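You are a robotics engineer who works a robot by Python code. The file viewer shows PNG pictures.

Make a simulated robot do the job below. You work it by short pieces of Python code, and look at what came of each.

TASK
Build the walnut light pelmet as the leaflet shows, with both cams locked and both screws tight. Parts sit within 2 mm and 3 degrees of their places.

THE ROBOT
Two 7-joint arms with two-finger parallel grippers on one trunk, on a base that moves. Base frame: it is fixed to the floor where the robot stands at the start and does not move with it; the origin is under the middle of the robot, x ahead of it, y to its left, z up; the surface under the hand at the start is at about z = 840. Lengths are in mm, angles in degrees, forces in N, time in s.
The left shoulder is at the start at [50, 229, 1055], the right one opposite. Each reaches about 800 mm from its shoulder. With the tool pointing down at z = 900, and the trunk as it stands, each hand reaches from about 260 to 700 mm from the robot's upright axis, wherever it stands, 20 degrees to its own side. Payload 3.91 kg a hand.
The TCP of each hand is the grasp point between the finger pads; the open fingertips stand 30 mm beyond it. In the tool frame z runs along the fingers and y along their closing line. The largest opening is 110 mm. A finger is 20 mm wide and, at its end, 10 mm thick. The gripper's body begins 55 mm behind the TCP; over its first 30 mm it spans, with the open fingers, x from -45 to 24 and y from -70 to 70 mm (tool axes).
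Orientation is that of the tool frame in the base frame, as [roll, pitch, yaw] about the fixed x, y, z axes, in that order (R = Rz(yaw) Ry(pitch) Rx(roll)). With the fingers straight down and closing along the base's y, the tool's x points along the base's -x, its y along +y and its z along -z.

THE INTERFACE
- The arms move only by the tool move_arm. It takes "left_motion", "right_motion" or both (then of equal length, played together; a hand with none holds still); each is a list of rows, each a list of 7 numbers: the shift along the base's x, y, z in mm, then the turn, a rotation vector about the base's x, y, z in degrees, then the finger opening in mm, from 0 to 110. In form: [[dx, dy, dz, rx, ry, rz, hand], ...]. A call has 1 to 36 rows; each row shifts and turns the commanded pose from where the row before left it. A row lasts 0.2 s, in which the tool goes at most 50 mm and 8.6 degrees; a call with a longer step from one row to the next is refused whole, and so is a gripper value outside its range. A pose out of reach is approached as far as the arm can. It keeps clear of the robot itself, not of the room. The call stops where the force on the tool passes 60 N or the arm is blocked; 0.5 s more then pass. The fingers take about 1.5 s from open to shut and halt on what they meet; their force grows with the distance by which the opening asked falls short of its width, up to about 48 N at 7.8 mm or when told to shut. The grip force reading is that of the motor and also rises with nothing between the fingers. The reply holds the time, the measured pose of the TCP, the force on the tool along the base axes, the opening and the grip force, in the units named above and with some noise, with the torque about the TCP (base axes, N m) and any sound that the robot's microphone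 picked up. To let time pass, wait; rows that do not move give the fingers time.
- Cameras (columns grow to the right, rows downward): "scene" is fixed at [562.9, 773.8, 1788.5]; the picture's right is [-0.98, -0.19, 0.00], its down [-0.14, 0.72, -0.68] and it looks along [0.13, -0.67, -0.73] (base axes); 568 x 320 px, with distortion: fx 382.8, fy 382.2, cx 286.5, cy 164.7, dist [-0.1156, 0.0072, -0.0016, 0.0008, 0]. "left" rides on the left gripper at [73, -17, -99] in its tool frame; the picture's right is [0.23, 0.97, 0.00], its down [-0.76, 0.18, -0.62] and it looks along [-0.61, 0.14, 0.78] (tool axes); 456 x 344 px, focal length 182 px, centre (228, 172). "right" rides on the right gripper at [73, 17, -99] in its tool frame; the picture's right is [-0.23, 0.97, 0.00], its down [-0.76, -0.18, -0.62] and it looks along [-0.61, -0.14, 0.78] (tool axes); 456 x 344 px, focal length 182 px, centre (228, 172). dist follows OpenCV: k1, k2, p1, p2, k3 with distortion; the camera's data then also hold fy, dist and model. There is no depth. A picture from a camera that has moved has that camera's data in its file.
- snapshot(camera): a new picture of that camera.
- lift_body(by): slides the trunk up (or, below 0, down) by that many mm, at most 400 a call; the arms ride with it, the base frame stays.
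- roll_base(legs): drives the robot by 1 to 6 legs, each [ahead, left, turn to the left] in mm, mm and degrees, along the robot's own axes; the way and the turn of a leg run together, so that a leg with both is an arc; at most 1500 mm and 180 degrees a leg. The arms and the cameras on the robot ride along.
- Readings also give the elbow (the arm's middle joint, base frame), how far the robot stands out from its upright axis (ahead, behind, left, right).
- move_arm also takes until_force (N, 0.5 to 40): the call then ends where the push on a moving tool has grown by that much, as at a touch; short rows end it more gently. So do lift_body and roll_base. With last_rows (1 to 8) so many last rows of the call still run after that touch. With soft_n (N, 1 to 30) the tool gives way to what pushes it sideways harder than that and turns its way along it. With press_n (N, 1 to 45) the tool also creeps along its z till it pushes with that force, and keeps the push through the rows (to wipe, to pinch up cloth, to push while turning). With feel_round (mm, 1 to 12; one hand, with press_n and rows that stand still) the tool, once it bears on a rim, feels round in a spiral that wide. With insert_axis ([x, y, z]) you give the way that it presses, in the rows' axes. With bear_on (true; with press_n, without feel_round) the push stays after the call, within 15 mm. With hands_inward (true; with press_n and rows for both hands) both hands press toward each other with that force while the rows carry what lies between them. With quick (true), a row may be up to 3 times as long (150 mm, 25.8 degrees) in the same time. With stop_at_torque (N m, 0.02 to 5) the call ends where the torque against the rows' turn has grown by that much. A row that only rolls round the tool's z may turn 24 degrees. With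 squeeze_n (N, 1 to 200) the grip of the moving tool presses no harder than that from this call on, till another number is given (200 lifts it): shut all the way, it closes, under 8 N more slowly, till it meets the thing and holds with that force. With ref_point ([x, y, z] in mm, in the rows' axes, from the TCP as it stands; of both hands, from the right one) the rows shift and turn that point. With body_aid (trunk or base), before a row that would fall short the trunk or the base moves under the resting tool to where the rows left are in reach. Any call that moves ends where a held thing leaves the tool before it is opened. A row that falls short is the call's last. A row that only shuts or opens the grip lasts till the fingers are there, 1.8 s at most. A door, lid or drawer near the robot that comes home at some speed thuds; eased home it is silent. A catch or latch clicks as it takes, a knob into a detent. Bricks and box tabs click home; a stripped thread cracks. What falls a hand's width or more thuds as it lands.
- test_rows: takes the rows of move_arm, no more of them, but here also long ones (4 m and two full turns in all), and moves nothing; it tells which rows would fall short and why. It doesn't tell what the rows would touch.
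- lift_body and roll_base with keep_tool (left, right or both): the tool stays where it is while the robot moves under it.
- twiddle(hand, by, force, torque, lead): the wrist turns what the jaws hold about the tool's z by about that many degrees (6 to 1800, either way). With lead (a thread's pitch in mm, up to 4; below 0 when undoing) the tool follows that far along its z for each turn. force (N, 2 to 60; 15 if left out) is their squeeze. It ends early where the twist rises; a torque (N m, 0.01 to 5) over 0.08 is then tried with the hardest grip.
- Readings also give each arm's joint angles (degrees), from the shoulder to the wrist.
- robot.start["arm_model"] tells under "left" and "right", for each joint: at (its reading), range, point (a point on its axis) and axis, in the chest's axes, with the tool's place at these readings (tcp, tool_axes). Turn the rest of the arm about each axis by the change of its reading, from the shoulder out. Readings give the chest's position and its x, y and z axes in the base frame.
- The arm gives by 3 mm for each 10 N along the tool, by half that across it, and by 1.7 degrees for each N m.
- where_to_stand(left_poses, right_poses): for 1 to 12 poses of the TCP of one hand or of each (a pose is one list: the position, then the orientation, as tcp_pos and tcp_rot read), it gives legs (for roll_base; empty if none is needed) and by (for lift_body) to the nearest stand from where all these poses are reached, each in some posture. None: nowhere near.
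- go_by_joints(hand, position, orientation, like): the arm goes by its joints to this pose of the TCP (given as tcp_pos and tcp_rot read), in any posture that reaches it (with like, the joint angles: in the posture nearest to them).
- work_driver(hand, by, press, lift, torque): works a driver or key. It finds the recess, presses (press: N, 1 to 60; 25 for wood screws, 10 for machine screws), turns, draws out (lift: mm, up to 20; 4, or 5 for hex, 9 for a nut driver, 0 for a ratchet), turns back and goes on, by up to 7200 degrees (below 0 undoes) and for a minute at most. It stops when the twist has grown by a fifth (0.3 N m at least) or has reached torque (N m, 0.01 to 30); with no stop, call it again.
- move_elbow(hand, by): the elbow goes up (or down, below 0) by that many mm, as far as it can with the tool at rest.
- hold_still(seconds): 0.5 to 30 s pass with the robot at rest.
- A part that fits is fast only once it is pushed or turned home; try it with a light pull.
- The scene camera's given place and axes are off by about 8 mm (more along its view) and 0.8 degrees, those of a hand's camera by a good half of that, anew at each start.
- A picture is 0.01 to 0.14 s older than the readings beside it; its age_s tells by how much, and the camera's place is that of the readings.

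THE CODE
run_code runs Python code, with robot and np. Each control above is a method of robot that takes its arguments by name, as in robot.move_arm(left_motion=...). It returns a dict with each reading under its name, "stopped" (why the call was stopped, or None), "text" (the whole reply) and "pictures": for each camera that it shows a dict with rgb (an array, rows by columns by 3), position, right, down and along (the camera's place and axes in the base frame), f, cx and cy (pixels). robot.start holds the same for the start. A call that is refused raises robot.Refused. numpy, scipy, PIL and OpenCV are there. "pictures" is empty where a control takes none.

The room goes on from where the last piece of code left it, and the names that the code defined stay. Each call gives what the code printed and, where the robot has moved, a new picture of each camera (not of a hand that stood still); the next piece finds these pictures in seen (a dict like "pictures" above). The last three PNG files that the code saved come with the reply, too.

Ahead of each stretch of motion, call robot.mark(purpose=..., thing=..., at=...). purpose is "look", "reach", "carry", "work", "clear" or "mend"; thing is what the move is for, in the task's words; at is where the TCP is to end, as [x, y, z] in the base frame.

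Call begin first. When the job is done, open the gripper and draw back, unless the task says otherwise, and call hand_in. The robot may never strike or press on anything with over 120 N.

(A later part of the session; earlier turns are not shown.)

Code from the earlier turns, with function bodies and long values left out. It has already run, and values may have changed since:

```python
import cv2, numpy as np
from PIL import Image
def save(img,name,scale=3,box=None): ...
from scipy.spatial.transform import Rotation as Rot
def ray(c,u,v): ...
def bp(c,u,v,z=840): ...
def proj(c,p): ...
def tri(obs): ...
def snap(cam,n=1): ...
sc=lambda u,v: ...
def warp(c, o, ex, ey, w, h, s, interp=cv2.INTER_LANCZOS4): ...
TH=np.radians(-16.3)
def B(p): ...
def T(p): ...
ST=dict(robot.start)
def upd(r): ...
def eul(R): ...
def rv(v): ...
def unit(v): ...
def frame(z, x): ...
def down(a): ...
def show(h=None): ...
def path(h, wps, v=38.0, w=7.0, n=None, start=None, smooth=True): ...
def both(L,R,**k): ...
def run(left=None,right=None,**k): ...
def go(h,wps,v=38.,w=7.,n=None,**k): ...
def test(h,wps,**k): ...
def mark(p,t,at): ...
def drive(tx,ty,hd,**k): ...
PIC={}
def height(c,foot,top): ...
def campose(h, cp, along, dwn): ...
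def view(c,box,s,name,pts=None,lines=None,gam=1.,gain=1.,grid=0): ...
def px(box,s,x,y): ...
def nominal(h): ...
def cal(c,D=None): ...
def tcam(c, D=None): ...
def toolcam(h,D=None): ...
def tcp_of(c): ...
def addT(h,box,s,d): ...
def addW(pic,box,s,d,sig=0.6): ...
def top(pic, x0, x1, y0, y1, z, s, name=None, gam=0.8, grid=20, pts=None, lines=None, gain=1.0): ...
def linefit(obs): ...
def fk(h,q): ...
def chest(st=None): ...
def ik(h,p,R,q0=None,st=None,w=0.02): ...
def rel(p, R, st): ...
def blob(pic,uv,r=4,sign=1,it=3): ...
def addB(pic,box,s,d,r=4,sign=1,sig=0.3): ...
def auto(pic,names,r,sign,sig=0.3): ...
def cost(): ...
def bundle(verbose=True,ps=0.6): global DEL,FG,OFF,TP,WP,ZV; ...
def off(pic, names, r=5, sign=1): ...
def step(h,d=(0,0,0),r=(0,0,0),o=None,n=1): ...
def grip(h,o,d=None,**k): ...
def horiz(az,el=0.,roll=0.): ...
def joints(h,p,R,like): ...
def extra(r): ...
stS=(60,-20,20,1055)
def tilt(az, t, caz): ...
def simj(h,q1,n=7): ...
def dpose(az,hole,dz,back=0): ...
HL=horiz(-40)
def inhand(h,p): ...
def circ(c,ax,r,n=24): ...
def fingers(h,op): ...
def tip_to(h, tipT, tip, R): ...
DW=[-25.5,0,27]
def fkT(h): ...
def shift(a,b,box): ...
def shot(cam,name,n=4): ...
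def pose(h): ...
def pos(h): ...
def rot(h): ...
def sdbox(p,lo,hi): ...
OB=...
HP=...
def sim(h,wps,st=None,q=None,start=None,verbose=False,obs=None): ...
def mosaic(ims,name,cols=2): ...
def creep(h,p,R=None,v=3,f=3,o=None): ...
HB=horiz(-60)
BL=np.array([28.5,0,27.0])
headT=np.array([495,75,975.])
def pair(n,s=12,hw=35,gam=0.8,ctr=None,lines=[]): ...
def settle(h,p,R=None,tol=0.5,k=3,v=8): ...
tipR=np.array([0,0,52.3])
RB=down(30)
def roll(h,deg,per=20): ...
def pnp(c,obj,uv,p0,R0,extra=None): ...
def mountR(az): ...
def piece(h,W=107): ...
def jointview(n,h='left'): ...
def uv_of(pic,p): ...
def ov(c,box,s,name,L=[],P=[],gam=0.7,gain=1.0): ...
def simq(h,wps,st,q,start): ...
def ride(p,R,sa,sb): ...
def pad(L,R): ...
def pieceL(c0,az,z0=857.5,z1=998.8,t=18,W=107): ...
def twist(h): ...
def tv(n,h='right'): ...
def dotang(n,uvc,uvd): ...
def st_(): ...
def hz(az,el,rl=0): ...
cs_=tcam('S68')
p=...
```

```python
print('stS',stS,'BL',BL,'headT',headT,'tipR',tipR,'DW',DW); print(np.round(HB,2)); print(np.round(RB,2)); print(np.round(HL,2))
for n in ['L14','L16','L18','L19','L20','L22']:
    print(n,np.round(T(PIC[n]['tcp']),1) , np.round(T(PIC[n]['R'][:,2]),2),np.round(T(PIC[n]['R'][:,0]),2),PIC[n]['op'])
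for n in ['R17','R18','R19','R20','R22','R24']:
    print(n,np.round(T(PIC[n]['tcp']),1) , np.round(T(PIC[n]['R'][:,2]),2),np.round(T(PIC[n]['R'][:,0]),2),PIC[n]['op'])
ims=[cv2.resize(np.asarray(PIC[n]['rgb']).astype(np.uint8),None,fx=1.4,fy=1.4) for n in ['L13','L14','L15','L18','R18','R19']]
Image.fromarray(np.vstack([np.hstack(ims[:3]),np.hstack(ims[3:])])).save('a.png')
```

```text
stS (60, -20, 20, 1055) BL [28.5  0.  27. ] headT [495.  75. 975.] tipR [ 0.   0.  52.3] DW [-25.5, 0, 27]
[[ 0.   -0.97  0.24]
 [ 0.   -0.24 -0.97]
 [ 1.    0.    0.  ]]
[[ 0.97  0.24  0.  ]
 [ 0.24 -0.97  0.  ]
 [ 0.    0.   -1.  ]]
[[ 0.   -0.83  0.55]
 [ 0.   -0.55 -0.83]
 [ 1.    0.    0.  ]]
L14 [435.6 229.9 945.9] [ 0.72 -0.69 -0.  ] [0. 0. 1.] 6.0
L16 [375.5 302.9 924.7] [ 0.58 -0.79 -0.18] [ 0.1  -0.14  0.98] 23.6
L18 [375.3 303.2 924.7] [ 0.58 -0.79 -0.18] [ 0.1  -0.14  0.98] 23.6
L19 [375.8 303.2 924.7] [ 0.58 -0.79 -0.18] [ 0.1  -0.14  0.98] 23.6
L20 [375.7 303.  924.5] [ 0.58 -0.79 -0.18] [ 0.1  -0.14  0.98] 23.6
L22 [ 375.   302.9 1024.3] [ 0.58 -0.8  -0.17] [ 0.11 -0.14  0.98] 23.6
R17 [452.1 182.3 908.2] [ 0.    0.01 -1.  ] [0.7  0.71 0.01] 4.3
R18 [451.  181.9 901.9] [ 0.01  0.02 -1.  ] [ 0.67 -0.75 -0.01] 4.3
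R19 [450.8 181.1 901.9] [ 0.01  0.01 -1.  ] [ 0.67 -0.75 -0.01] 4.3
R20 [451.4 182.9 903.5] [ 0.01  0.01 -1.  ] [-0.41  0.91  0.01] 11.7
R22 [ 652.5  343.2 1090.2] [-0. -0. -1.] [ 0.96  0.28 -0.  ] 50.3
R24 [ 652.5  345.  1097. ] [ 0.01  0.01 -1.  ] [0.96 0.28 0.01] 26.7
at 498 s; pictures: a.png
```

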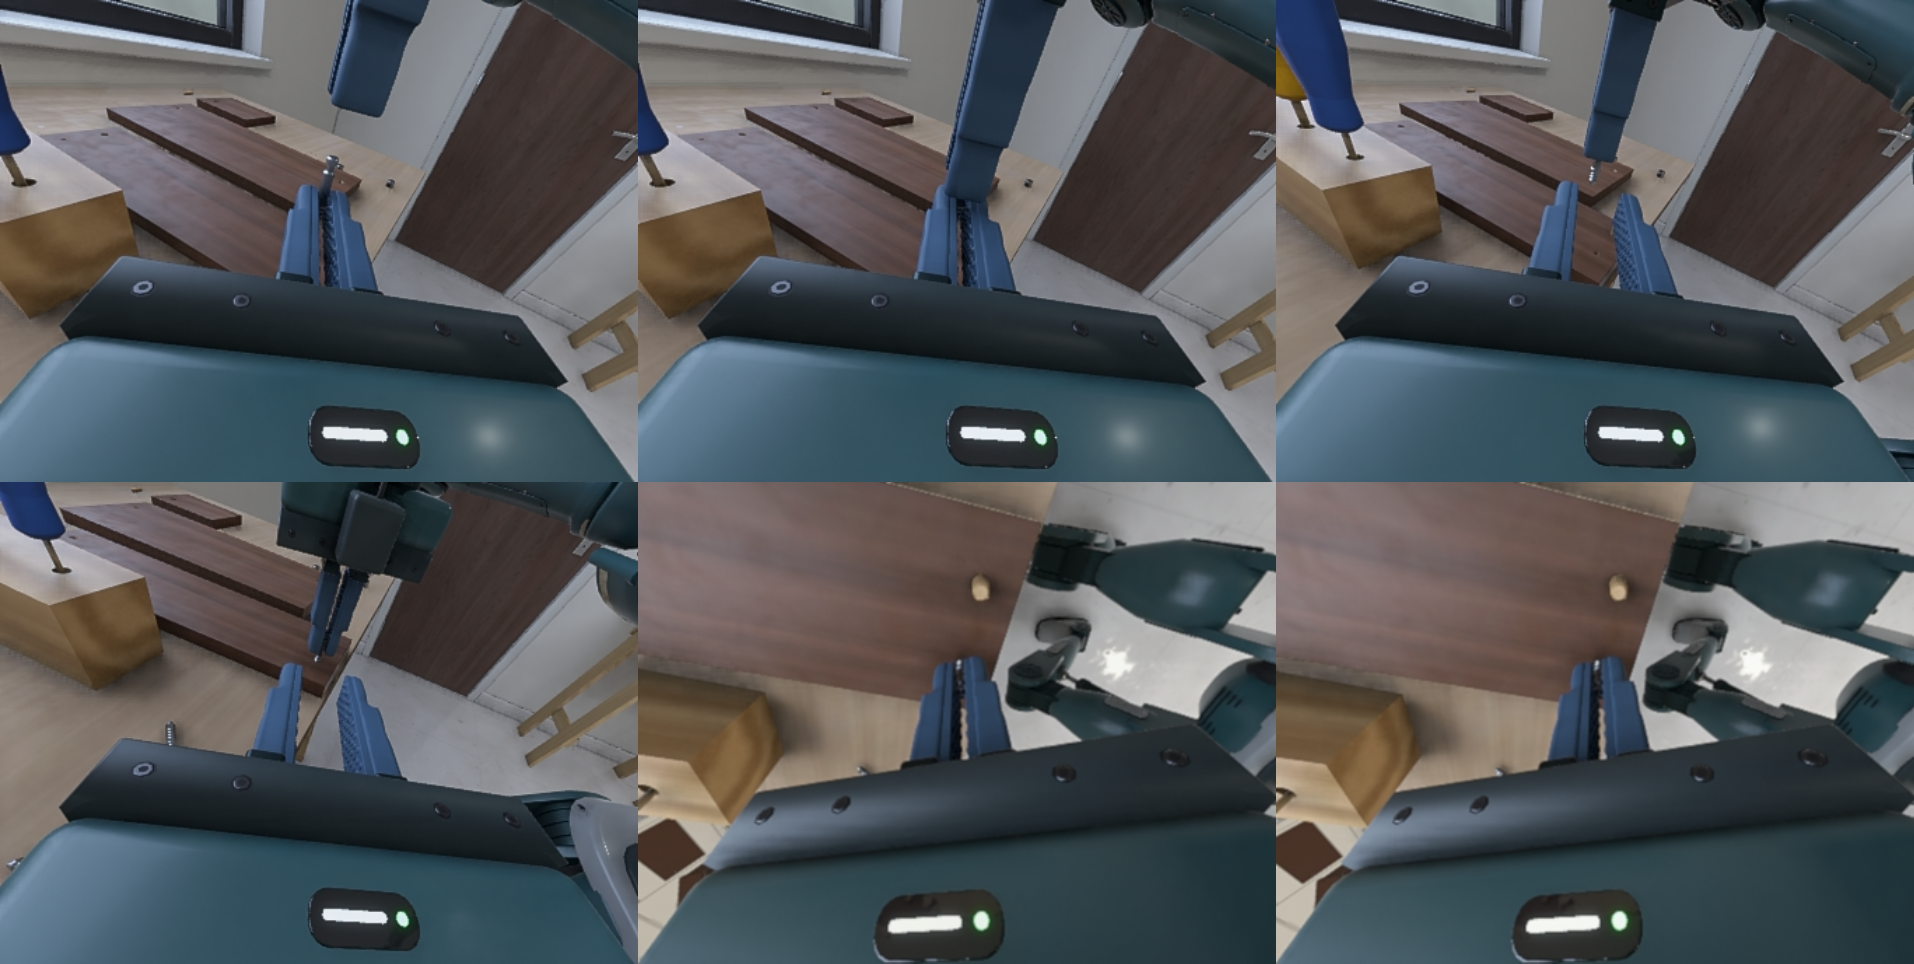

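```python
def stance():
    x,y,h=ST['robot x, y, heading']; p=T(np.array([x,y,0.])); return np.array([p[0],p[1],h-np.degrees(TH)])
print(stance(), np.degrees(TH))
def leg(a,b):
    d=Rot.from_euler('z',-a[2],degrees=True).apply([b[0]-a[0],b[1]-a[1],0])[:2]; dh=b[2]-a[2]; t=np.radians(dh)
    if abs(dh)<0.6: return [float(d[0]),float(d[1]),0.0]
    V=np.array([[np.sin(t),-(1-np.cos(t))],[1-np.cos(t),np.sin(t)]])/t
    u=np.linalg.solve(V,d); return [float(u[0]),float(u[1]),float(dh)]
def along(a,l,s):
    t=np.radians(l[2]*s)
    V=np.eye(2) if abs(t)<1e-6 else np.array([[np.sin(t),-(1-np.cos(t))],[1-np.cos(t),np.sin(t)]])/t
    d=Rot.from_euler('z',a[2],degrees=True).apply([*(V@(np.array(l[:2])*s)),0])
    return np.array([a[0]+d[0],a[1]+d[1],a[2]+l[2]*s])
def route(sts,**k):
    a=stance(); legs=[]
    for b in sts: legs.append(leg(a,b)); a=np.array(b,float)
    r=upd(robot.roll_base(legs=legs,**k))
    if r['stopped']: print('STOP',r['stopped'])
    return r
def relp(p,st):
    d=Rot.from_euler('z',-st[2],degrees=True).apply([p[0]-st[0],p[1]-st[1],0]); return np.array([d[0],d[1],p[2]])
def absp(p,st):
    d=Rot.from_euler('z',st[2],degrees=True).apply([p[0],p[1],0]); return np.array([d[0]+st[0],d[1]+st[1],p[2]])
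def trace(a,sts,pts):
    a=np.array(a,float)
    for b in sts:
        l=leg(a,b)
        for s in (0.25,0.5,0.75,1):
            c=along(a,l,s); print(np.round(c),[np.round(absp(p,c))[:2].tolist() for p in pts])
        a=np.array(b,float)
SE=(700,1050,-67,1152)
hb=relp((1059.5,560,1000),SE); print(hb)
q,e,el,wr=ik('left',np.array([1059.5,560,1000.]),down(-90),q0=np.array([88,15,-80,60,-90,96,10.]),st=SE)[:4]; print(q,el)
trace((170,1080,0),[(670,1270,-67),(700,1050,-67)],[hb,relp(el,SE),(400,-220,1090)])
```

```text
[203.18  96.51   0.2 ] -16.3
[ 591.52  139.46 1000.  ]
[ 90.16  19.46 -82.14  59.18 -93.94  96.86  16.49] [1125.    851.43 1155.52]
[ 268. 1181.  -17.] [[875.0, 1144.0], [693.0, 1381.0], [588.0, 855.0]]
[ 391. 1250.  -34.] [[962.0, 1040.0], [855.0, 1319.0], [604.0, 846.0]]
[ 529. 1281.  -50.] [[1015.0, 915.0], [993.0, 1213.0], [616.0, 832.0]]
[ 670. 1270.  -67.] [[1030.0, 780.0], [1095.0, 1071.0], [624.0, 816.0]]
[ 678. 1215.  -67.] [[1037.0, 725.0], [1103.0, 1016.0], [631.0, 761.0]]
[ 685. 1160.  -67.] [[1044.0, 670.0], [1110.0, 961.0], [639.0, 706.0]]
[ 692. 1105.  -67.] [[1052.0, 615.0], [1118.0, 906.0], [646.0, 651.0]]
[ 700. 1050.  -67.] [[1060.0, 560.0], [1125.0, 851.0], [654.0, 596.0]]
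at 498 s; pictures: none, as the robot has not moved
```

```python
SE=(620,1085,-80,1152)
for p in [(1059.5,550,975),(1059.5,528,871)]:
    q,e,el,wr=ik('left',np.array(p,float),down(-90),q0=np.array([88,15,-80,60,-90,96,10.]),st=SE)[:4]; print(q,e,el)
hb=relp((1059.5,545,985),SE); print(hb)
q,e,el,wr=ik('left',np.array([1059.5,545,985.]),down(-90),q0=np.array([88,15,-80,60,-90,96,10.]),st=SE)[:4]; print(q,el)
trace((170,1100,0),[(590,1310,-80),(620,1085,-80)],[hb,relp(el,SE),(400,-220,1090)])
wr_=[((690,40,1088),down(130),40),((603,-124,1090),down(30),30)]
sim('right',wr_)
```

```text
[ 87.92  37.05 -82.28  52.7  -95.24  94.12   5.35] 0.0 [1067.61  849.92 1145.25]
[ 79.19  28.31 -84.21  36.53 -96.18  82.74  -1.87] 0.0 [1029.98  824.55 1101.03]
[608.11 339.05 985.  ]
[ 89.09  35.65 -82.3   50.21 -95.17  95.03   4.29] [1062.02  844.67 1150.5 ]
[ 240. 1206.  -20.] [[927.0, 1316.0], [669.0, 1468.0], [541.0, 862.0]]
[ 342. 1281.  -40.] [[1026.0, 1150.0], [835.0, 1381.0], [507.0, 856.0]]
[ 463. 1318.  -60.] [[1061.0, 960.0], [961.0, 1243.0], [473.0, 861.0]]
[ 590. 1310.  -80.] [[1030.0, 770.0], [1032.0, 1070.0], [443.0, 878.0]]
[ 598. 1254.  -80.] [[1037.0, 714.0], [1040.0, 1013.0], [450.0, 822.0]]
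[ 605. 1198.  -80.] [[1044.0, 658.0], [1047.0, 957.0], [458.0, 765.0]]
[ 612. 1141.  -80.] [[1052.0, 601.0], [1055.0, 901.0], [465.0, 709.0]]
[ 620. 1085.  -80.] [[1060.0, 545.0], [1062.0, 845.0], [473.0, 653.0]]
right end q [ 149.52   36.68 -147.    104.17  140.2   -74.15  172.  ] el [ 398.48 -308.25 1364.47] err 47.9 near: {}
at 498 s; pictures: none, as the robot has not moved
```

```python
wr_=[((690,60,1088),down(230),40),((645,-40,1090),down(300),35),((603,-124,1090),down(370),30)]
sim('right',wr_)
mark('reach','cam bolt',(1059.5,545,985))
go('right',wr_,w=8.3)
show('right')
route([(170,1100,0)])
show()
shot('left','L69',2); shot('right','R69',2)
```

```text
right end q [  87.91   50.67  -62.71  112.67   99.19 -114.12 -126.14] el [ 465.2  -360.11 1154.61] err 0 near: {}
right T [ 604.54 -124.47 1090.85] z [0.001, 0.003, -1.0] x [0.985, 0.172, 0.001] op 30.5 gf 0.0 F [ 0.41  0.02 -0.6 ] M [0.01, -0.04, -0.01]
    j [101.7, 53.3, -79.8, 111.6, 104.1, -105.2, -129.0] elbow [ 445.04 -366.11 1193.2 ]
base T [203.18  96.51] hd 0.2 chest z 1151.5 t 503.3 stopped None
left T [ 530.38 1361.72 1087.95] z [-0.001, -0.002, -1.0] x [0.94, -0.34, -0.0] op 30.3 gf 0.0 F [-0.14 -0.25 -0.1 ] M [0.01, -0.03, 0.0]
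    j [106.3, 59.8, -83.5, 119.9, -72.1, 103.4, 42.6] elbow [ 381.18 1609.89 1203.8 ]
right T [ 571.42  901.26 1090.49] z [0.003, 0.002, -1.0] x [0.985, 0.173, 0.004] op 30.5 gf 0.0 F [-0.08  0.29 -1.  ] M [-0.03, -0.02, -0.04]
    j [101.7, 53.2, -79.8, 111.4, 104.1, -105.2, -129.0] elbow [ 416.09  660.33 1194.9 ]
base T [ 165.32 1121.69] hd 0.3 chest z 1153.3 t 512.7 stopped None
at 513 s; pictures: scene, right, left
```

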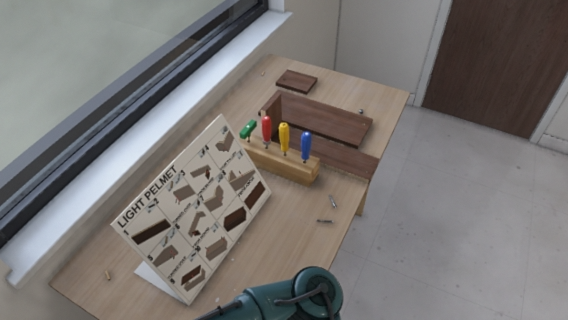

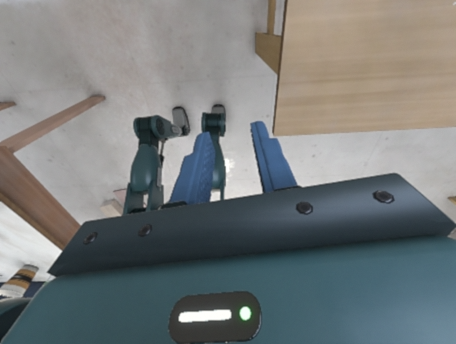

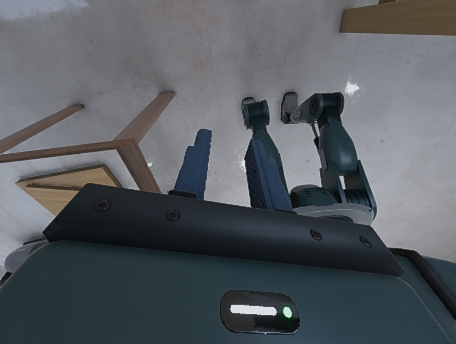

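```python
cl=tcam('L69'); cr=tcam('R69')
ov(cl,(0,40,260,280),6,'a.png',gam=0.7)
ov(cr,(0,60,200,344),5,'b.png',gam=0.8)
for uv in [(172,93),(82,105)]: print(bp(cl,*uv,0))
for uv in [(103,98),(14,104)]: print(bp(cr,*uv,0))
print(tri([(cl,128,144),(cr,3,152)]) if False else '')
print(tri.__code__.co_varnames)
```

```text
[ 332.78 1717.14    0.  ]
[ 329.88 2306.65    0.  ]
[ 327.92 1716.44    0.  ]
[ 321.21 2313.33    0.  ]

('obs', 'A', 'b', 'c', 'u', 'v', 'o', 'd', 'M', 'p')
at 513 s; pictures: a.png, b.png
```

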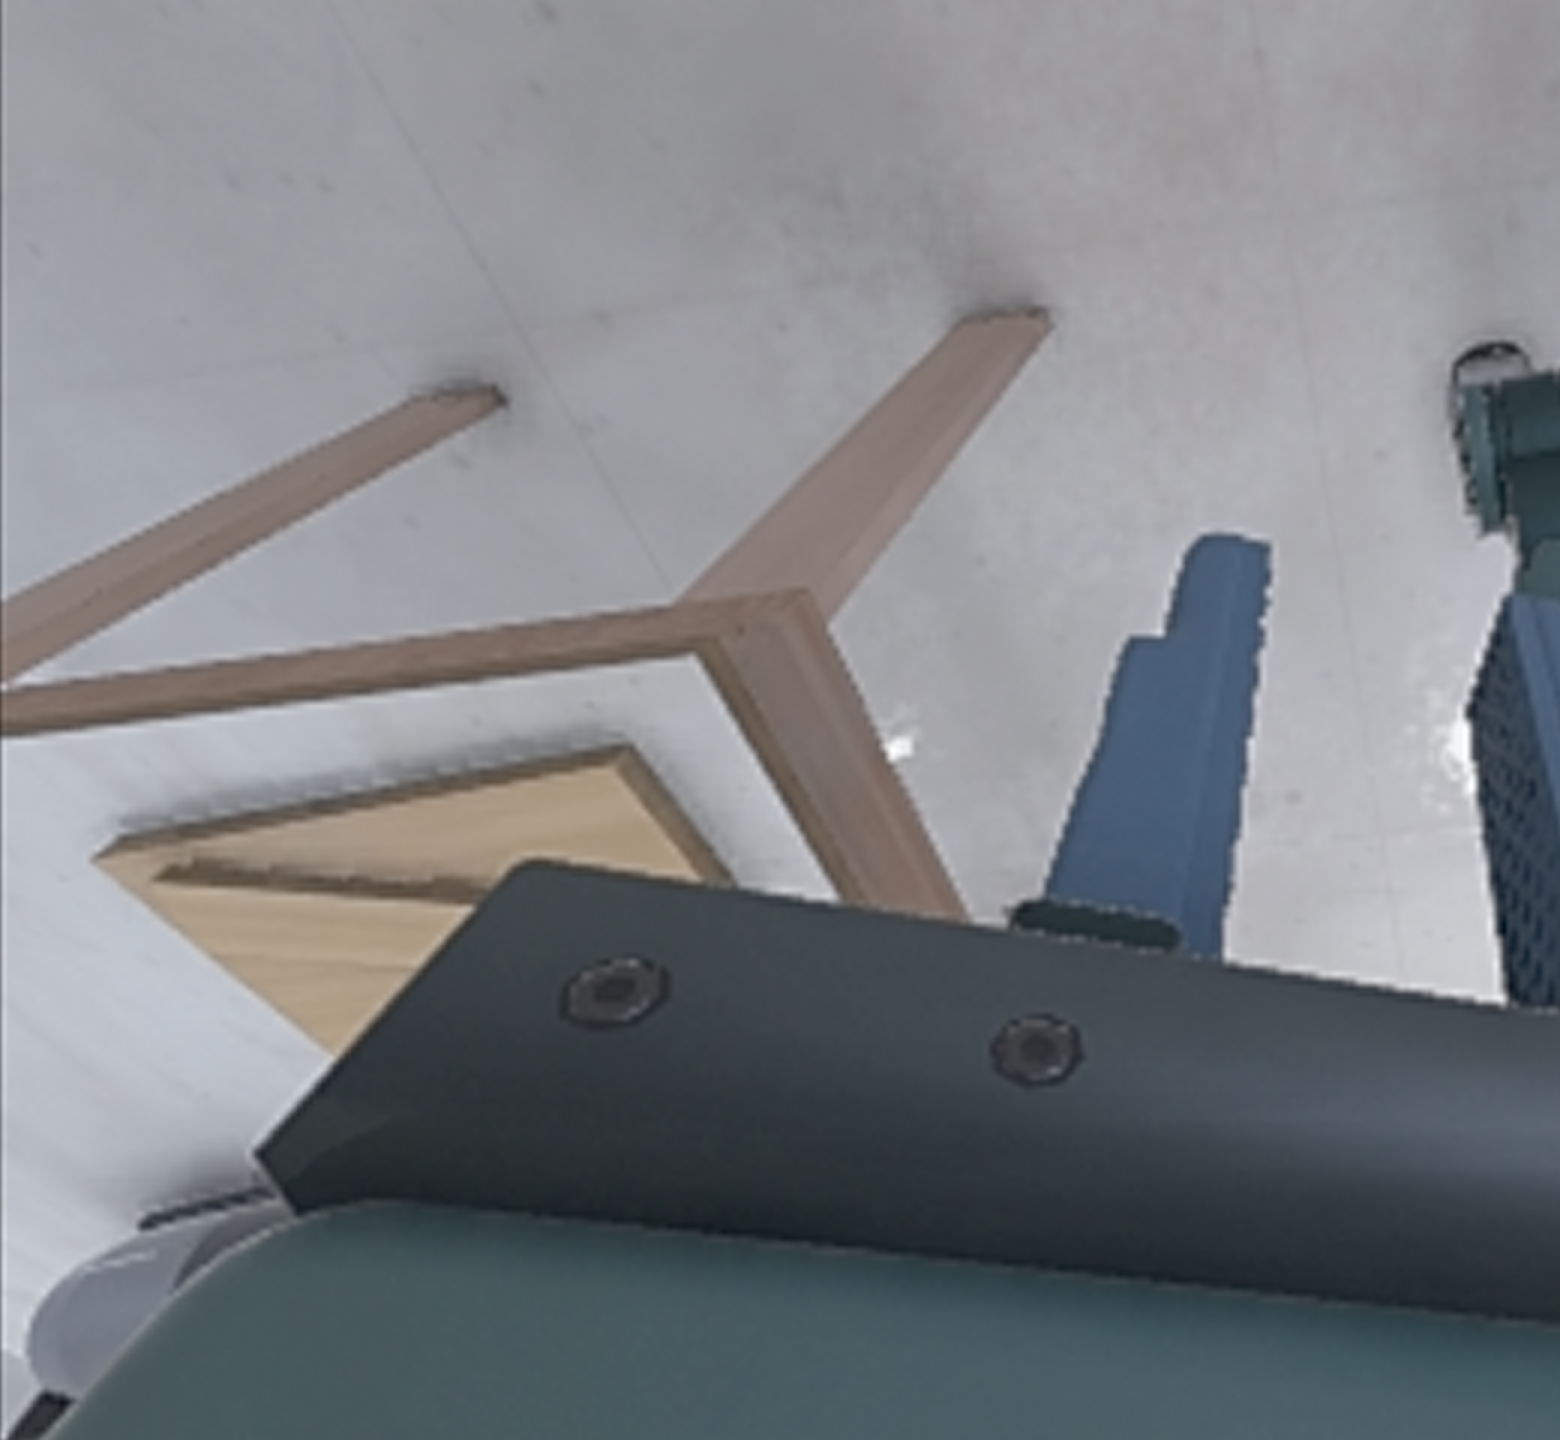

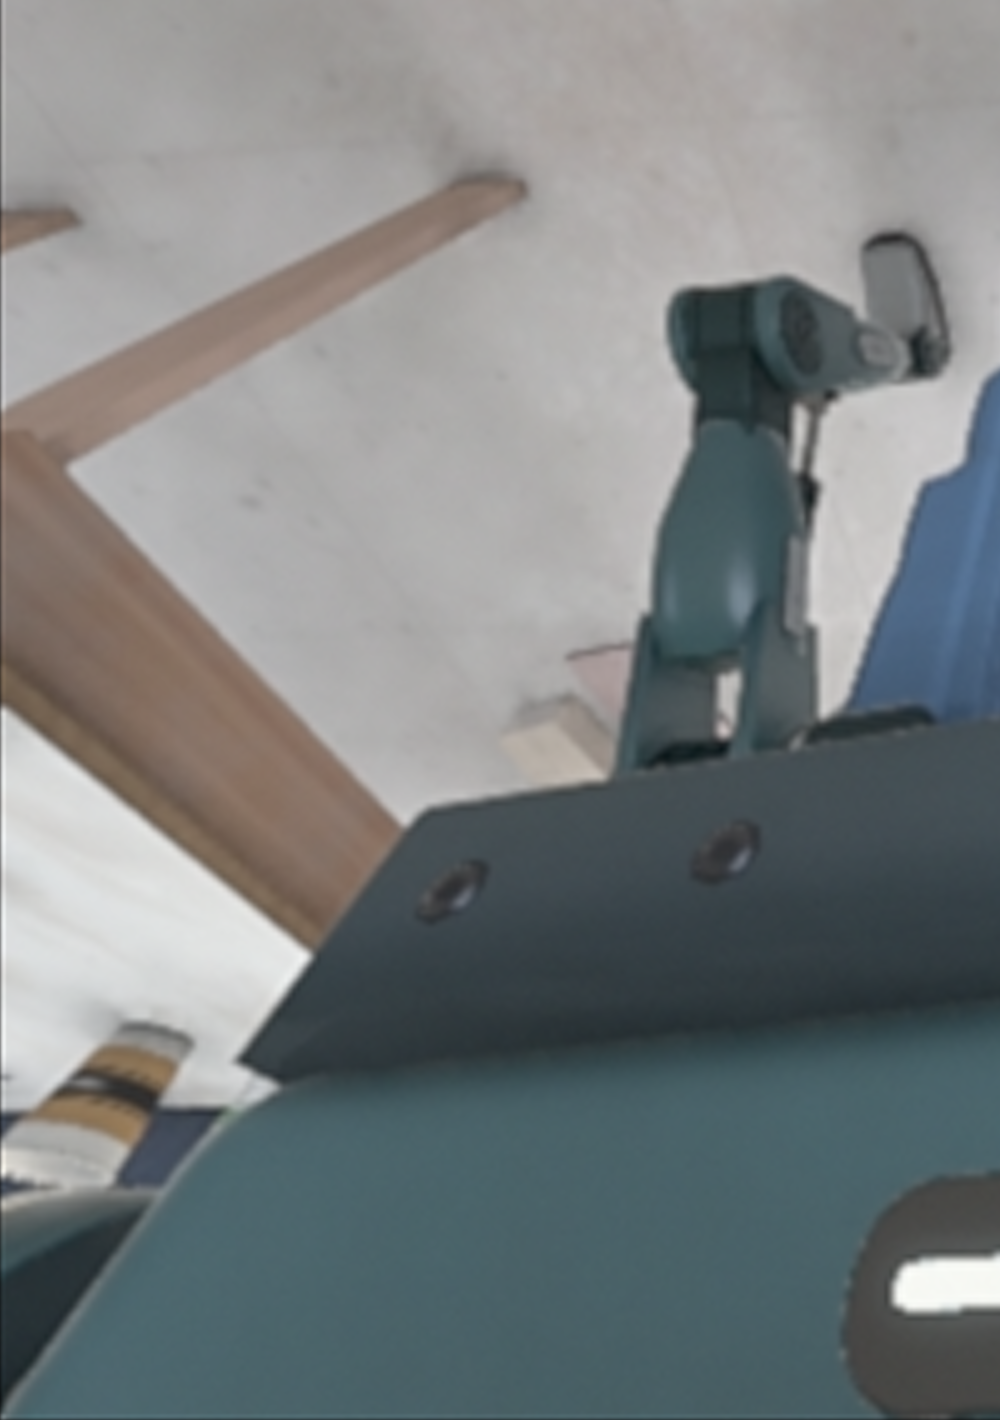

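```python
print(tri([(cl,133.3,138.3),(cr,1,146)]))
s0=stance()
pt=absp(hb,s0); print(pt)
wl_=[(pt,down(-90+80+s0[2]),26)]
sim('left',wl_)
trace(s0,[(570,1240,-80),(620,1085,-80)],[hb,relp(el,SE)])
print(robot.test_rows(left_motion=path('left',wl_))['text'][:200])
```

```text
(array([ 367.59, 1678.22,  663.75]), [np.float64(0.9), np.float64(0.9)])
[ 771.66 1463.92  985.  ]
left end q [ 92.98  35.83 -91.77  50.24 -88.12  91.52   4.4 ] el [ 475.93 1517.61 1166.35] err 0 near: {}
[ 244. 1204.  -20.] [[931.0, 1318.0], [672.0, 1469.0]]
[ 346. 1255.  -40.] [[1030.0, 1125.0], [839.0, 1356.0]]
[ 459. 1267.  -60.] [[1057.0, 911.0], [957.0, 1193.0]]
[ 570. 1240.  -80.] [[1009.0, 700.0], [1012.0, 1000.0]]
[ 582. 1201.  -80.] [[1022.0, 661.0], [1025.0, 961.0]]
[ 595. 1162.  -80.] [[1034.0, 623.0], [1037.0, 922.0]]
[ 608. 1124.  -80.] [[1047.0, 584.0], [1050.0, 883.0]]
[ 620. 1085.  -80.] [[1060.0, 545.0], [1062.0, 845.0]]
every row is in reach
at 513 s; pictures: scene
```

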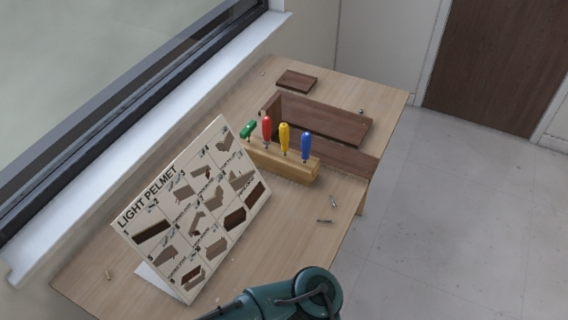

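```python
mark('reach','cam bolt',(1059.5,545,985))
go('left',wl_)
route([(555,1240,-80)])
show()
shot('left','L70',3); shot('right','R70',2)
ov(tcam('L70'),(0,0,456,250),4,'a.png',P=[[983,715,843],[1059,519,843]],L=[np.array([[1121,y,922] for y in range(500,890,30)])])
```

```text
left T [995.53 706.68 984.9 ] z [-0.002, 0.003, -1.0] x [0.005, -1.0, -0.003] op 26.5 gf 0.1 F [ 0.07 -0.6  -0.5 ] M [-0.02, 0.03, 0.06]
    j [92.7, 35.8, -90.9, 50.4, -88.6, 92.0, 4.7] elbow [ 999.22 1007.03 1164.  ]
right T [ 407.7   806.85 1090.09] z [0.004, -0.001, -1.0] x [0.34, -0.94, 0.002] op 30.5 gf 0.0 F [ 0.15 -0.16 -0.1 ] M [0.01, 0.0, -0.03]
    j [101.7, 53.2, -79.9, 111.5, 104.1, -105.1, -129.0] elbow [ 140.59  920.87 1196.1 ]
base T [ 558.3  1245.04] hd -79.8 chest z 1152.1 t 519.1 stopped None
at 519 s; pictures: scene, right, left, a.png
```

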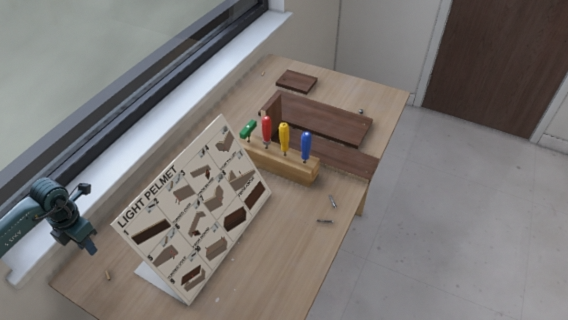

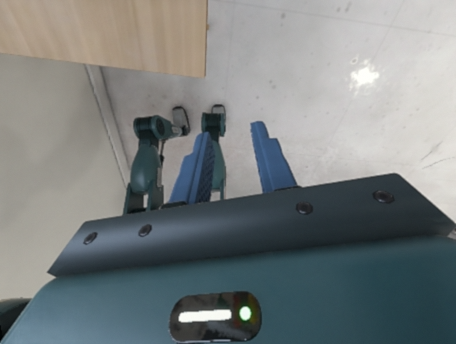

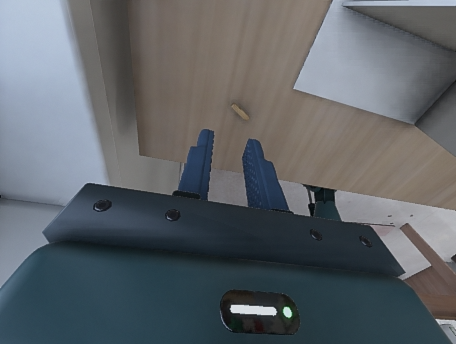

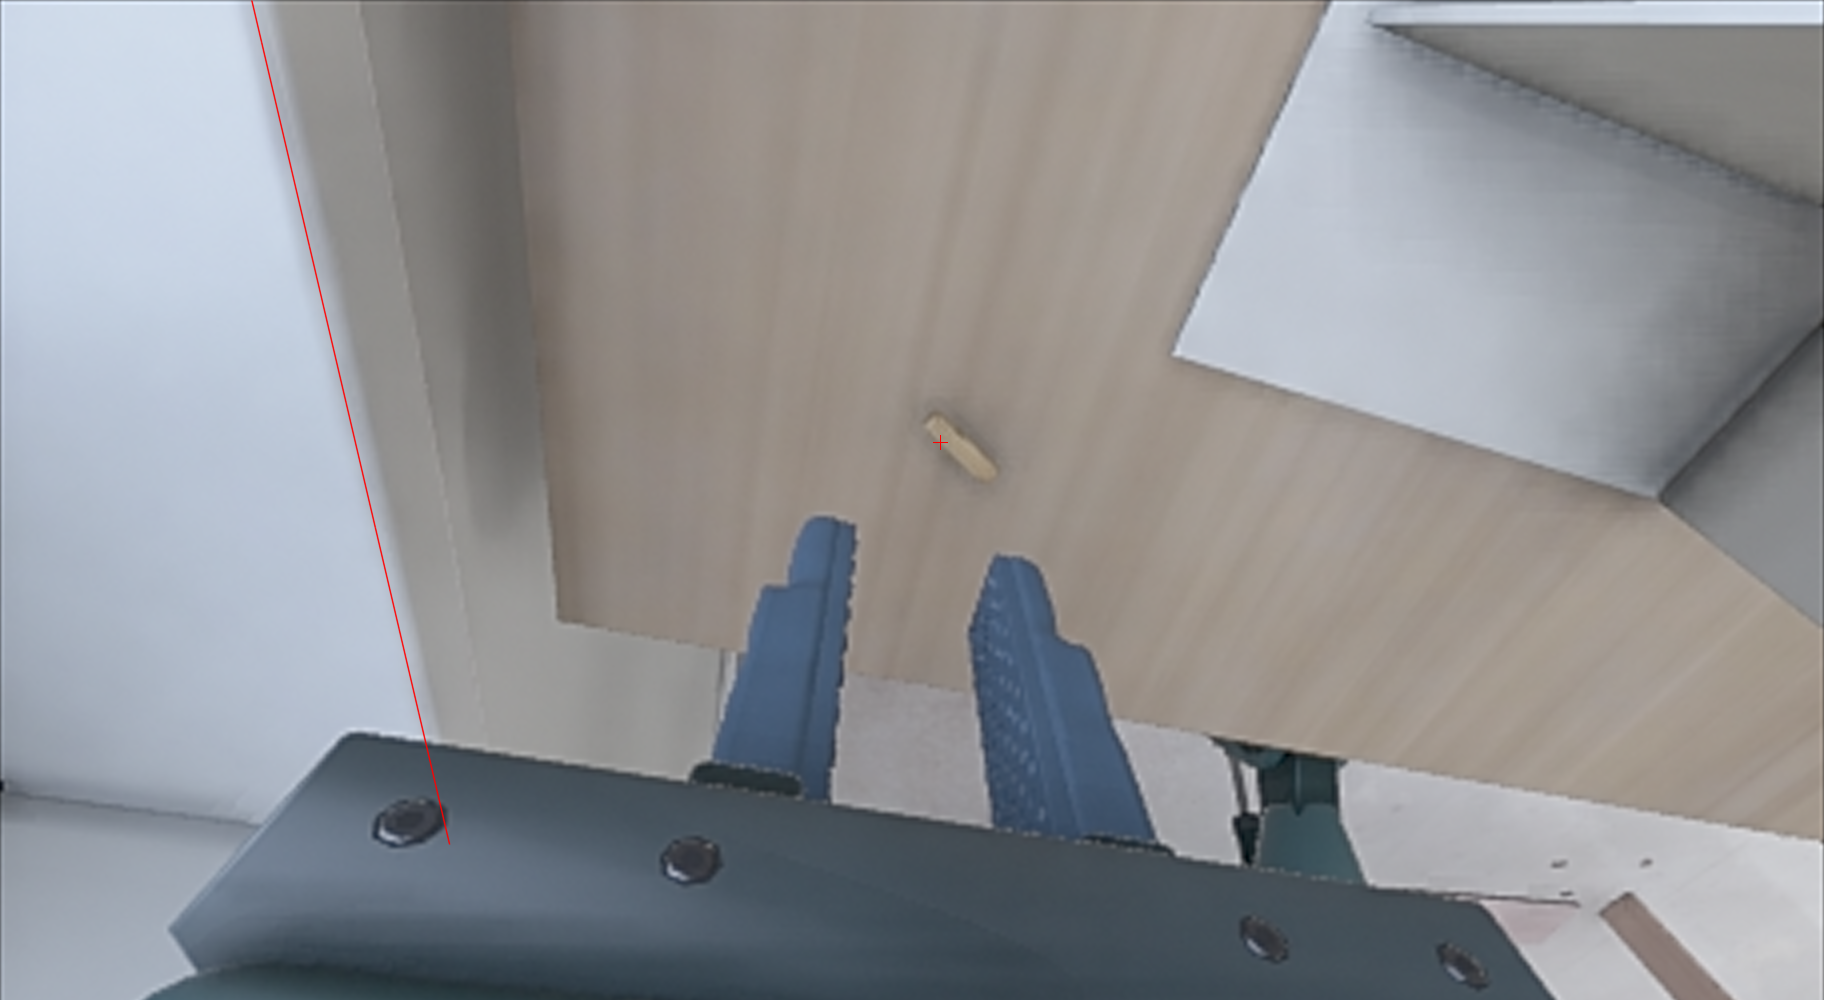

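```python
c=tcam('L70')
dA=bp(c,*px((0,0,456,250),4,930,418),843.6); dB=bp(c,*px((0,0,456,250),4,991,475),843.6)
print(dA,dB,np.linalg.norm(dA-dB),np.degrees(np.arctan2(*(dA-dB)[[1,0]])))
print(bp(c,*px((0,0,456,250),4,270,0),922),bp(c,*px((0,0,456,250),4,440,730),922))
route([(612,1065,-80)])
show('left')
shot('left','L71',4)
ov(tcam('L71'),(130,20,330,200),6,'a.png',P=[[1059.5,499,843],[1059.5,538,843]],L=[np.array([[1121,y,922] for y in range(400,890,30)])])
```

```text
[988.4 708.1 843.6] [963.13 722.   843.6 ] 28.845388348084278 -28.795014710729593
[1118.09  644.07  922.  ] [1115.97  805.85  922.  ]
left T [1051.45  525.28  984.9 ] z [-0.002, 0.003, -1.0] x [0.008, -1.0, -0.003] op 26.5 gf 0.0 F [-0.19 -0.06  0.5 ] M [-0.0, -0.03, 0.01]
    j [92.7, 35.8, -90.9, 50.4, -88.6, 92.0, 4.7] elbow [1049.44  826.05 1166.5 ]
base T [ 606.14 1063.26] hd -79.9 chest z 1152.6 t 521.0 stopped None
at 521 s; pictures: scene, right, left, a.png
```

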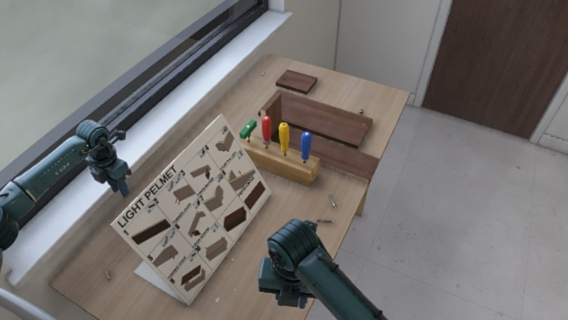

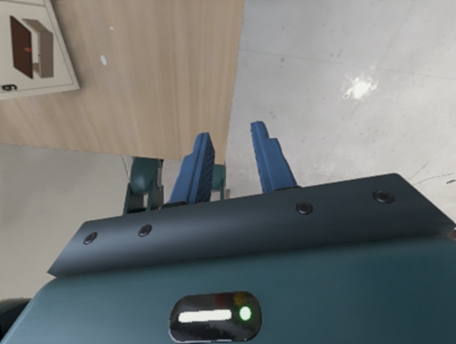

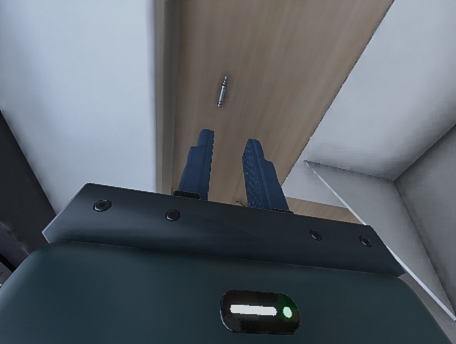

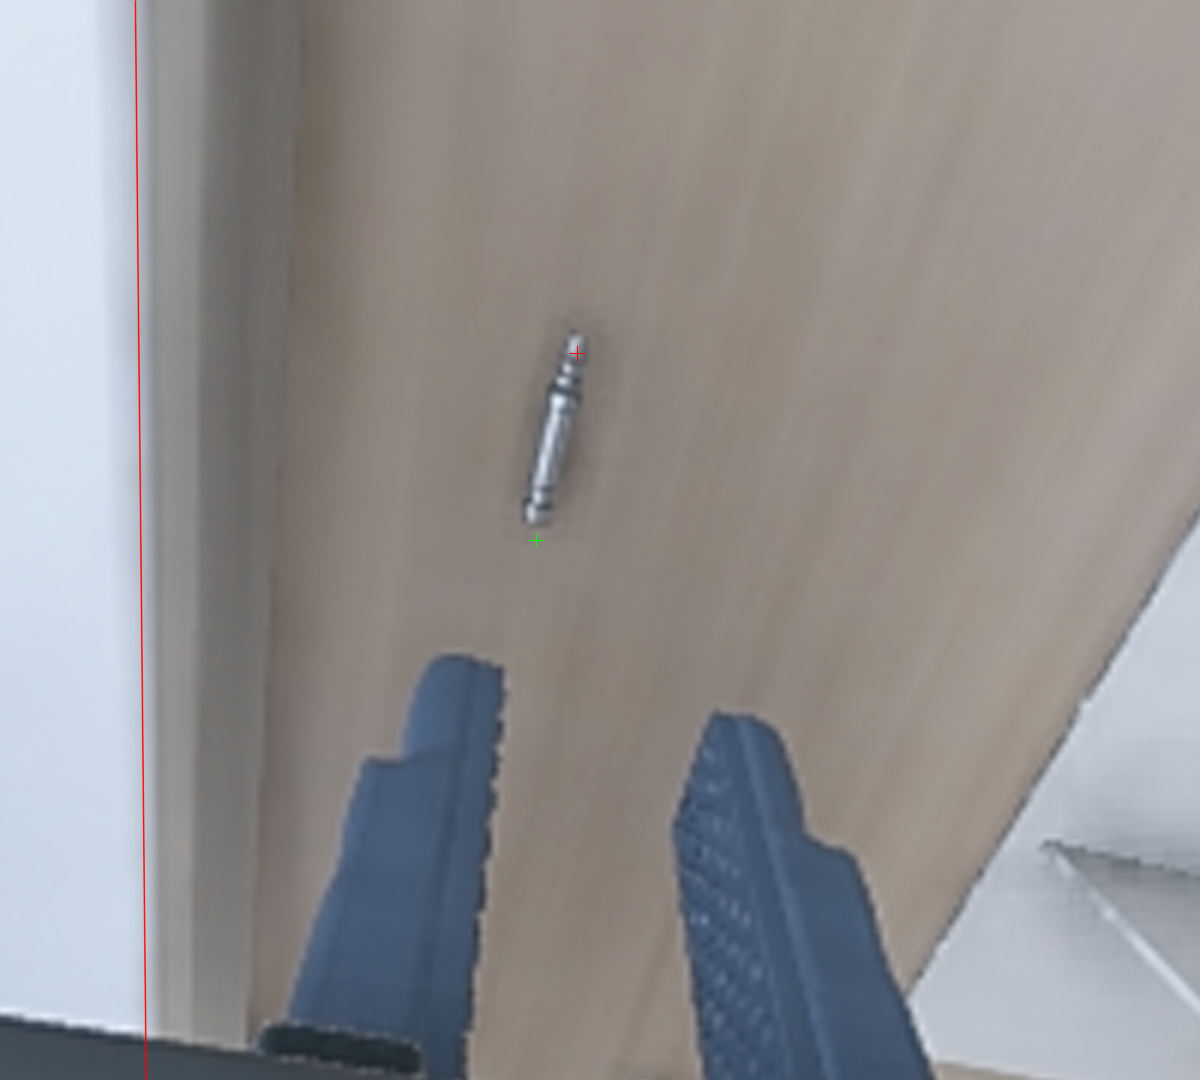

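```python
shot('left','L71',8); c=tcam('L71')
a=ov(c,(208,68,238,114),24,None,gam=0.8)
def tl(n):
    t=dict(toolcam('left')); t['rgb']=PIC[n]['rgb']; return t
b=ov(tl('L13'),(220,100,250,146),24,None,gam=0.8)
Image.fromarray(np.hstack([a,b])).save('a.png')
e1=bp(c,*px((130,20,330,200),6,577,333),842.5); e2=bp(c,*px((130,20,330,200),6,535,523),843.2)
print(e1,e2,np.linalg.norm(e1-e2))
print(bp(c,*px((130,20,330,200),6,150,100),922),bp(c,*px((130,20,330,200),6,158,900),922))
print(np.round(HP))
```

```text
[1060.23  495.61  842.5 ] [1060.59  534.25  843.2 ] 38.644537342065526
[1119.37  469.29  922.  ] [1118.44  593.16  922.  ]
[[ -24.  -66.  -55.]
 [ -24.  -66. -110.]
 [ -24.    0.  -55.]
 [ -24.    0. -110.]
 [ -24.   66.  -55.]
 [ -24.   66. -110.]
 [  24.  -66.  -55.]
 [  24.  -66. -110.]
 [  24.    0.  -55.]
 [  24.    0. -110.]
 [  24.   66.  -55.]
 [  24.   66. -110.]
 [ -46.  -20.  -60.]
 [ -46.  -20. -115.]
 [ -46.   20.  -60.]
 [ -46.   20. -115.]
 [  50.  -40.  -72.]
 [  50.  -40. -125.]
 [  50.   40.  -72.]
 [  50.   40. -125.]
 [  98.  -40.  -72.]
 [  98.  -40. -125.]
 [  98.   40.  -72.]
 [  98.   40. -125.]]
at 521 s; pictures: a.png
```

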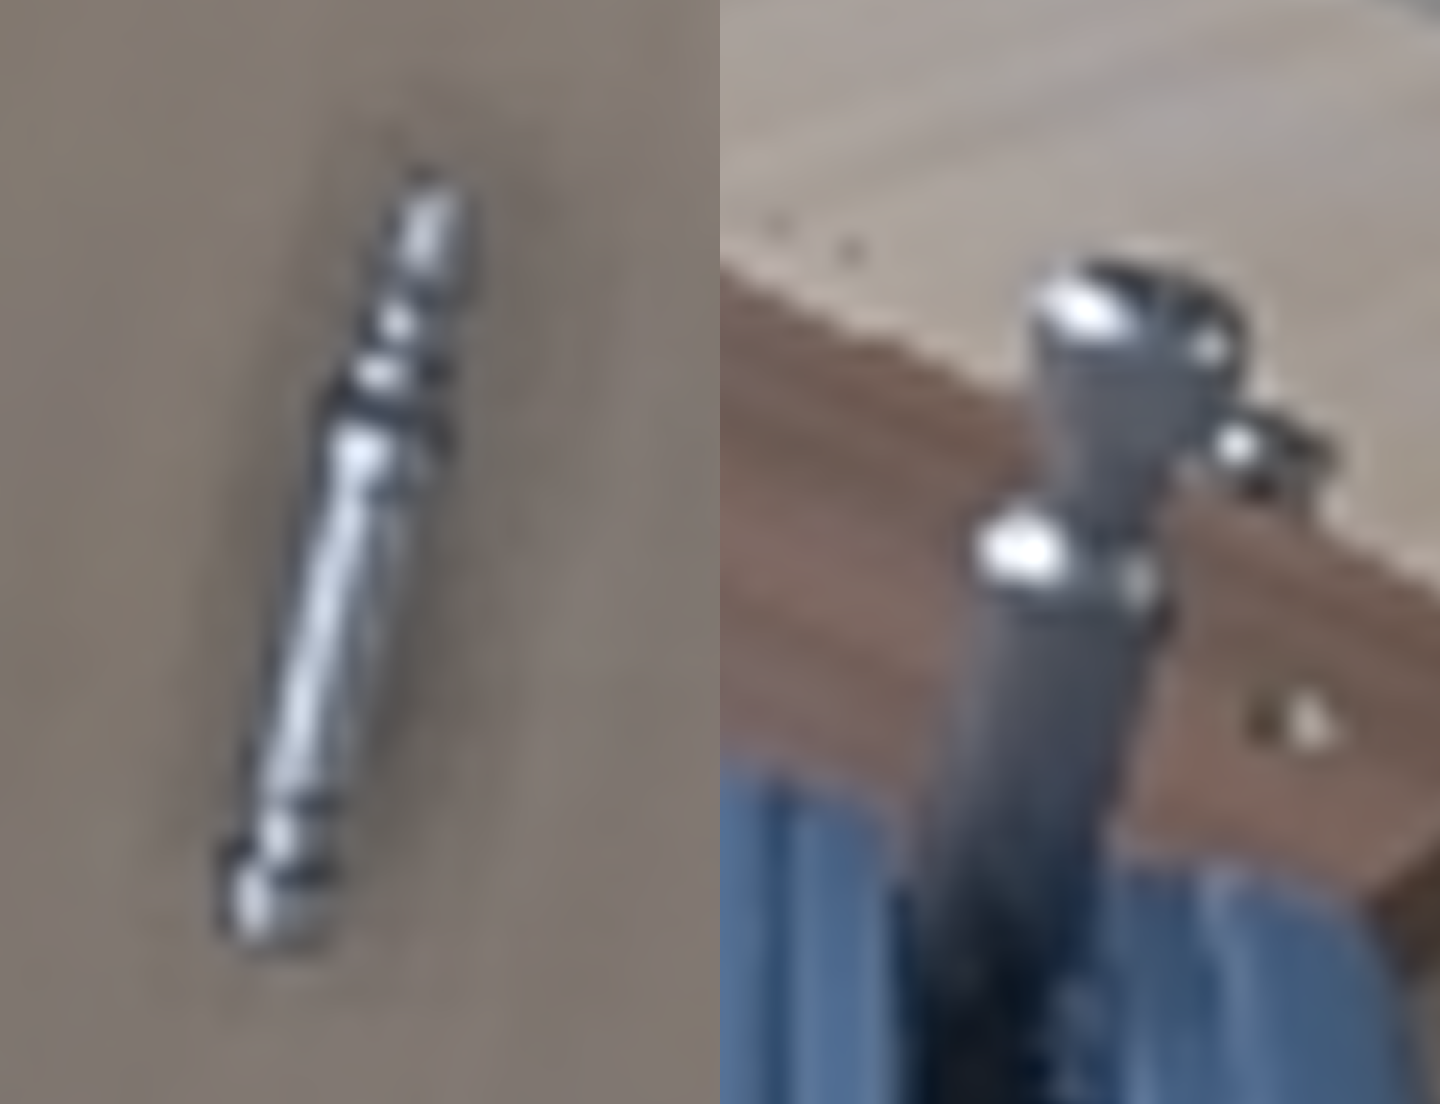

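```python
def Rt(ax,deg):  # rotation about a table-frame axis, as base matrix
    return Rot.from_rotvec(np.radians(deg)*B(np.array(ax,float))).as_matrix()
RBo=Rt([0,1,0],-2.5)@down(-90.5); print(T(RBo[:,2]))
pb=np.array([1060.3,505.3,842.8])
tcpb=pb-T(RBo[:,2])*27
print(tcpb)
wl_=[(tcpb+[0,0,32],RBo,20)]
sim('left',wl_+[(tcpb,RBo,20)])
mark('reach','cam bolt',tcpb)
go('left',wl_,v=25)
show('left')
shot('left','L72',5); c=tcam('L72')
ov(c,(190,70,270,160),12,'a.png',P=[e1,e2,pb],L=[np.array([T(pos('left')),T(pos('left')+rot('left')[:,2]*60)])])
ov(c,(0,0,456,344),3,'b.png',L=[np.array([[1119,y,922] for y in range(400,890,30)])])
```

```text
[ 0.04 -0.   -1.  ]
[1059.12  505.3   869.77]
left end q [ 81.7   27.39 -92.9   33.87 -91.07  79.98  -3.61] el [1012.62  799.16 1110.51] err 0 near: {'wrist-wall': (40, 2), 'hand-wall': (3, 2)}
left T [1057.3   506.72  901.5 ] z [0.046, 0.001, -0.999] x [-0.01, -1.0, -0.001] op 20.4 gf 0.1 F [-0.16 -0.15  0.6 ] M [0.01, 0.0, 0.0]
    j [84.8, 29.4, -92.6, 39.3, -91.5, 83.3, -0.7] elbow [1027.24  808.61 1128.2 ]
base T [ 607.49 1062.2 ] hd -79.8 chest z 1152.6 t 523.3 stopped None
at 523 s; pictures: scene, left, a.png, b.png
```

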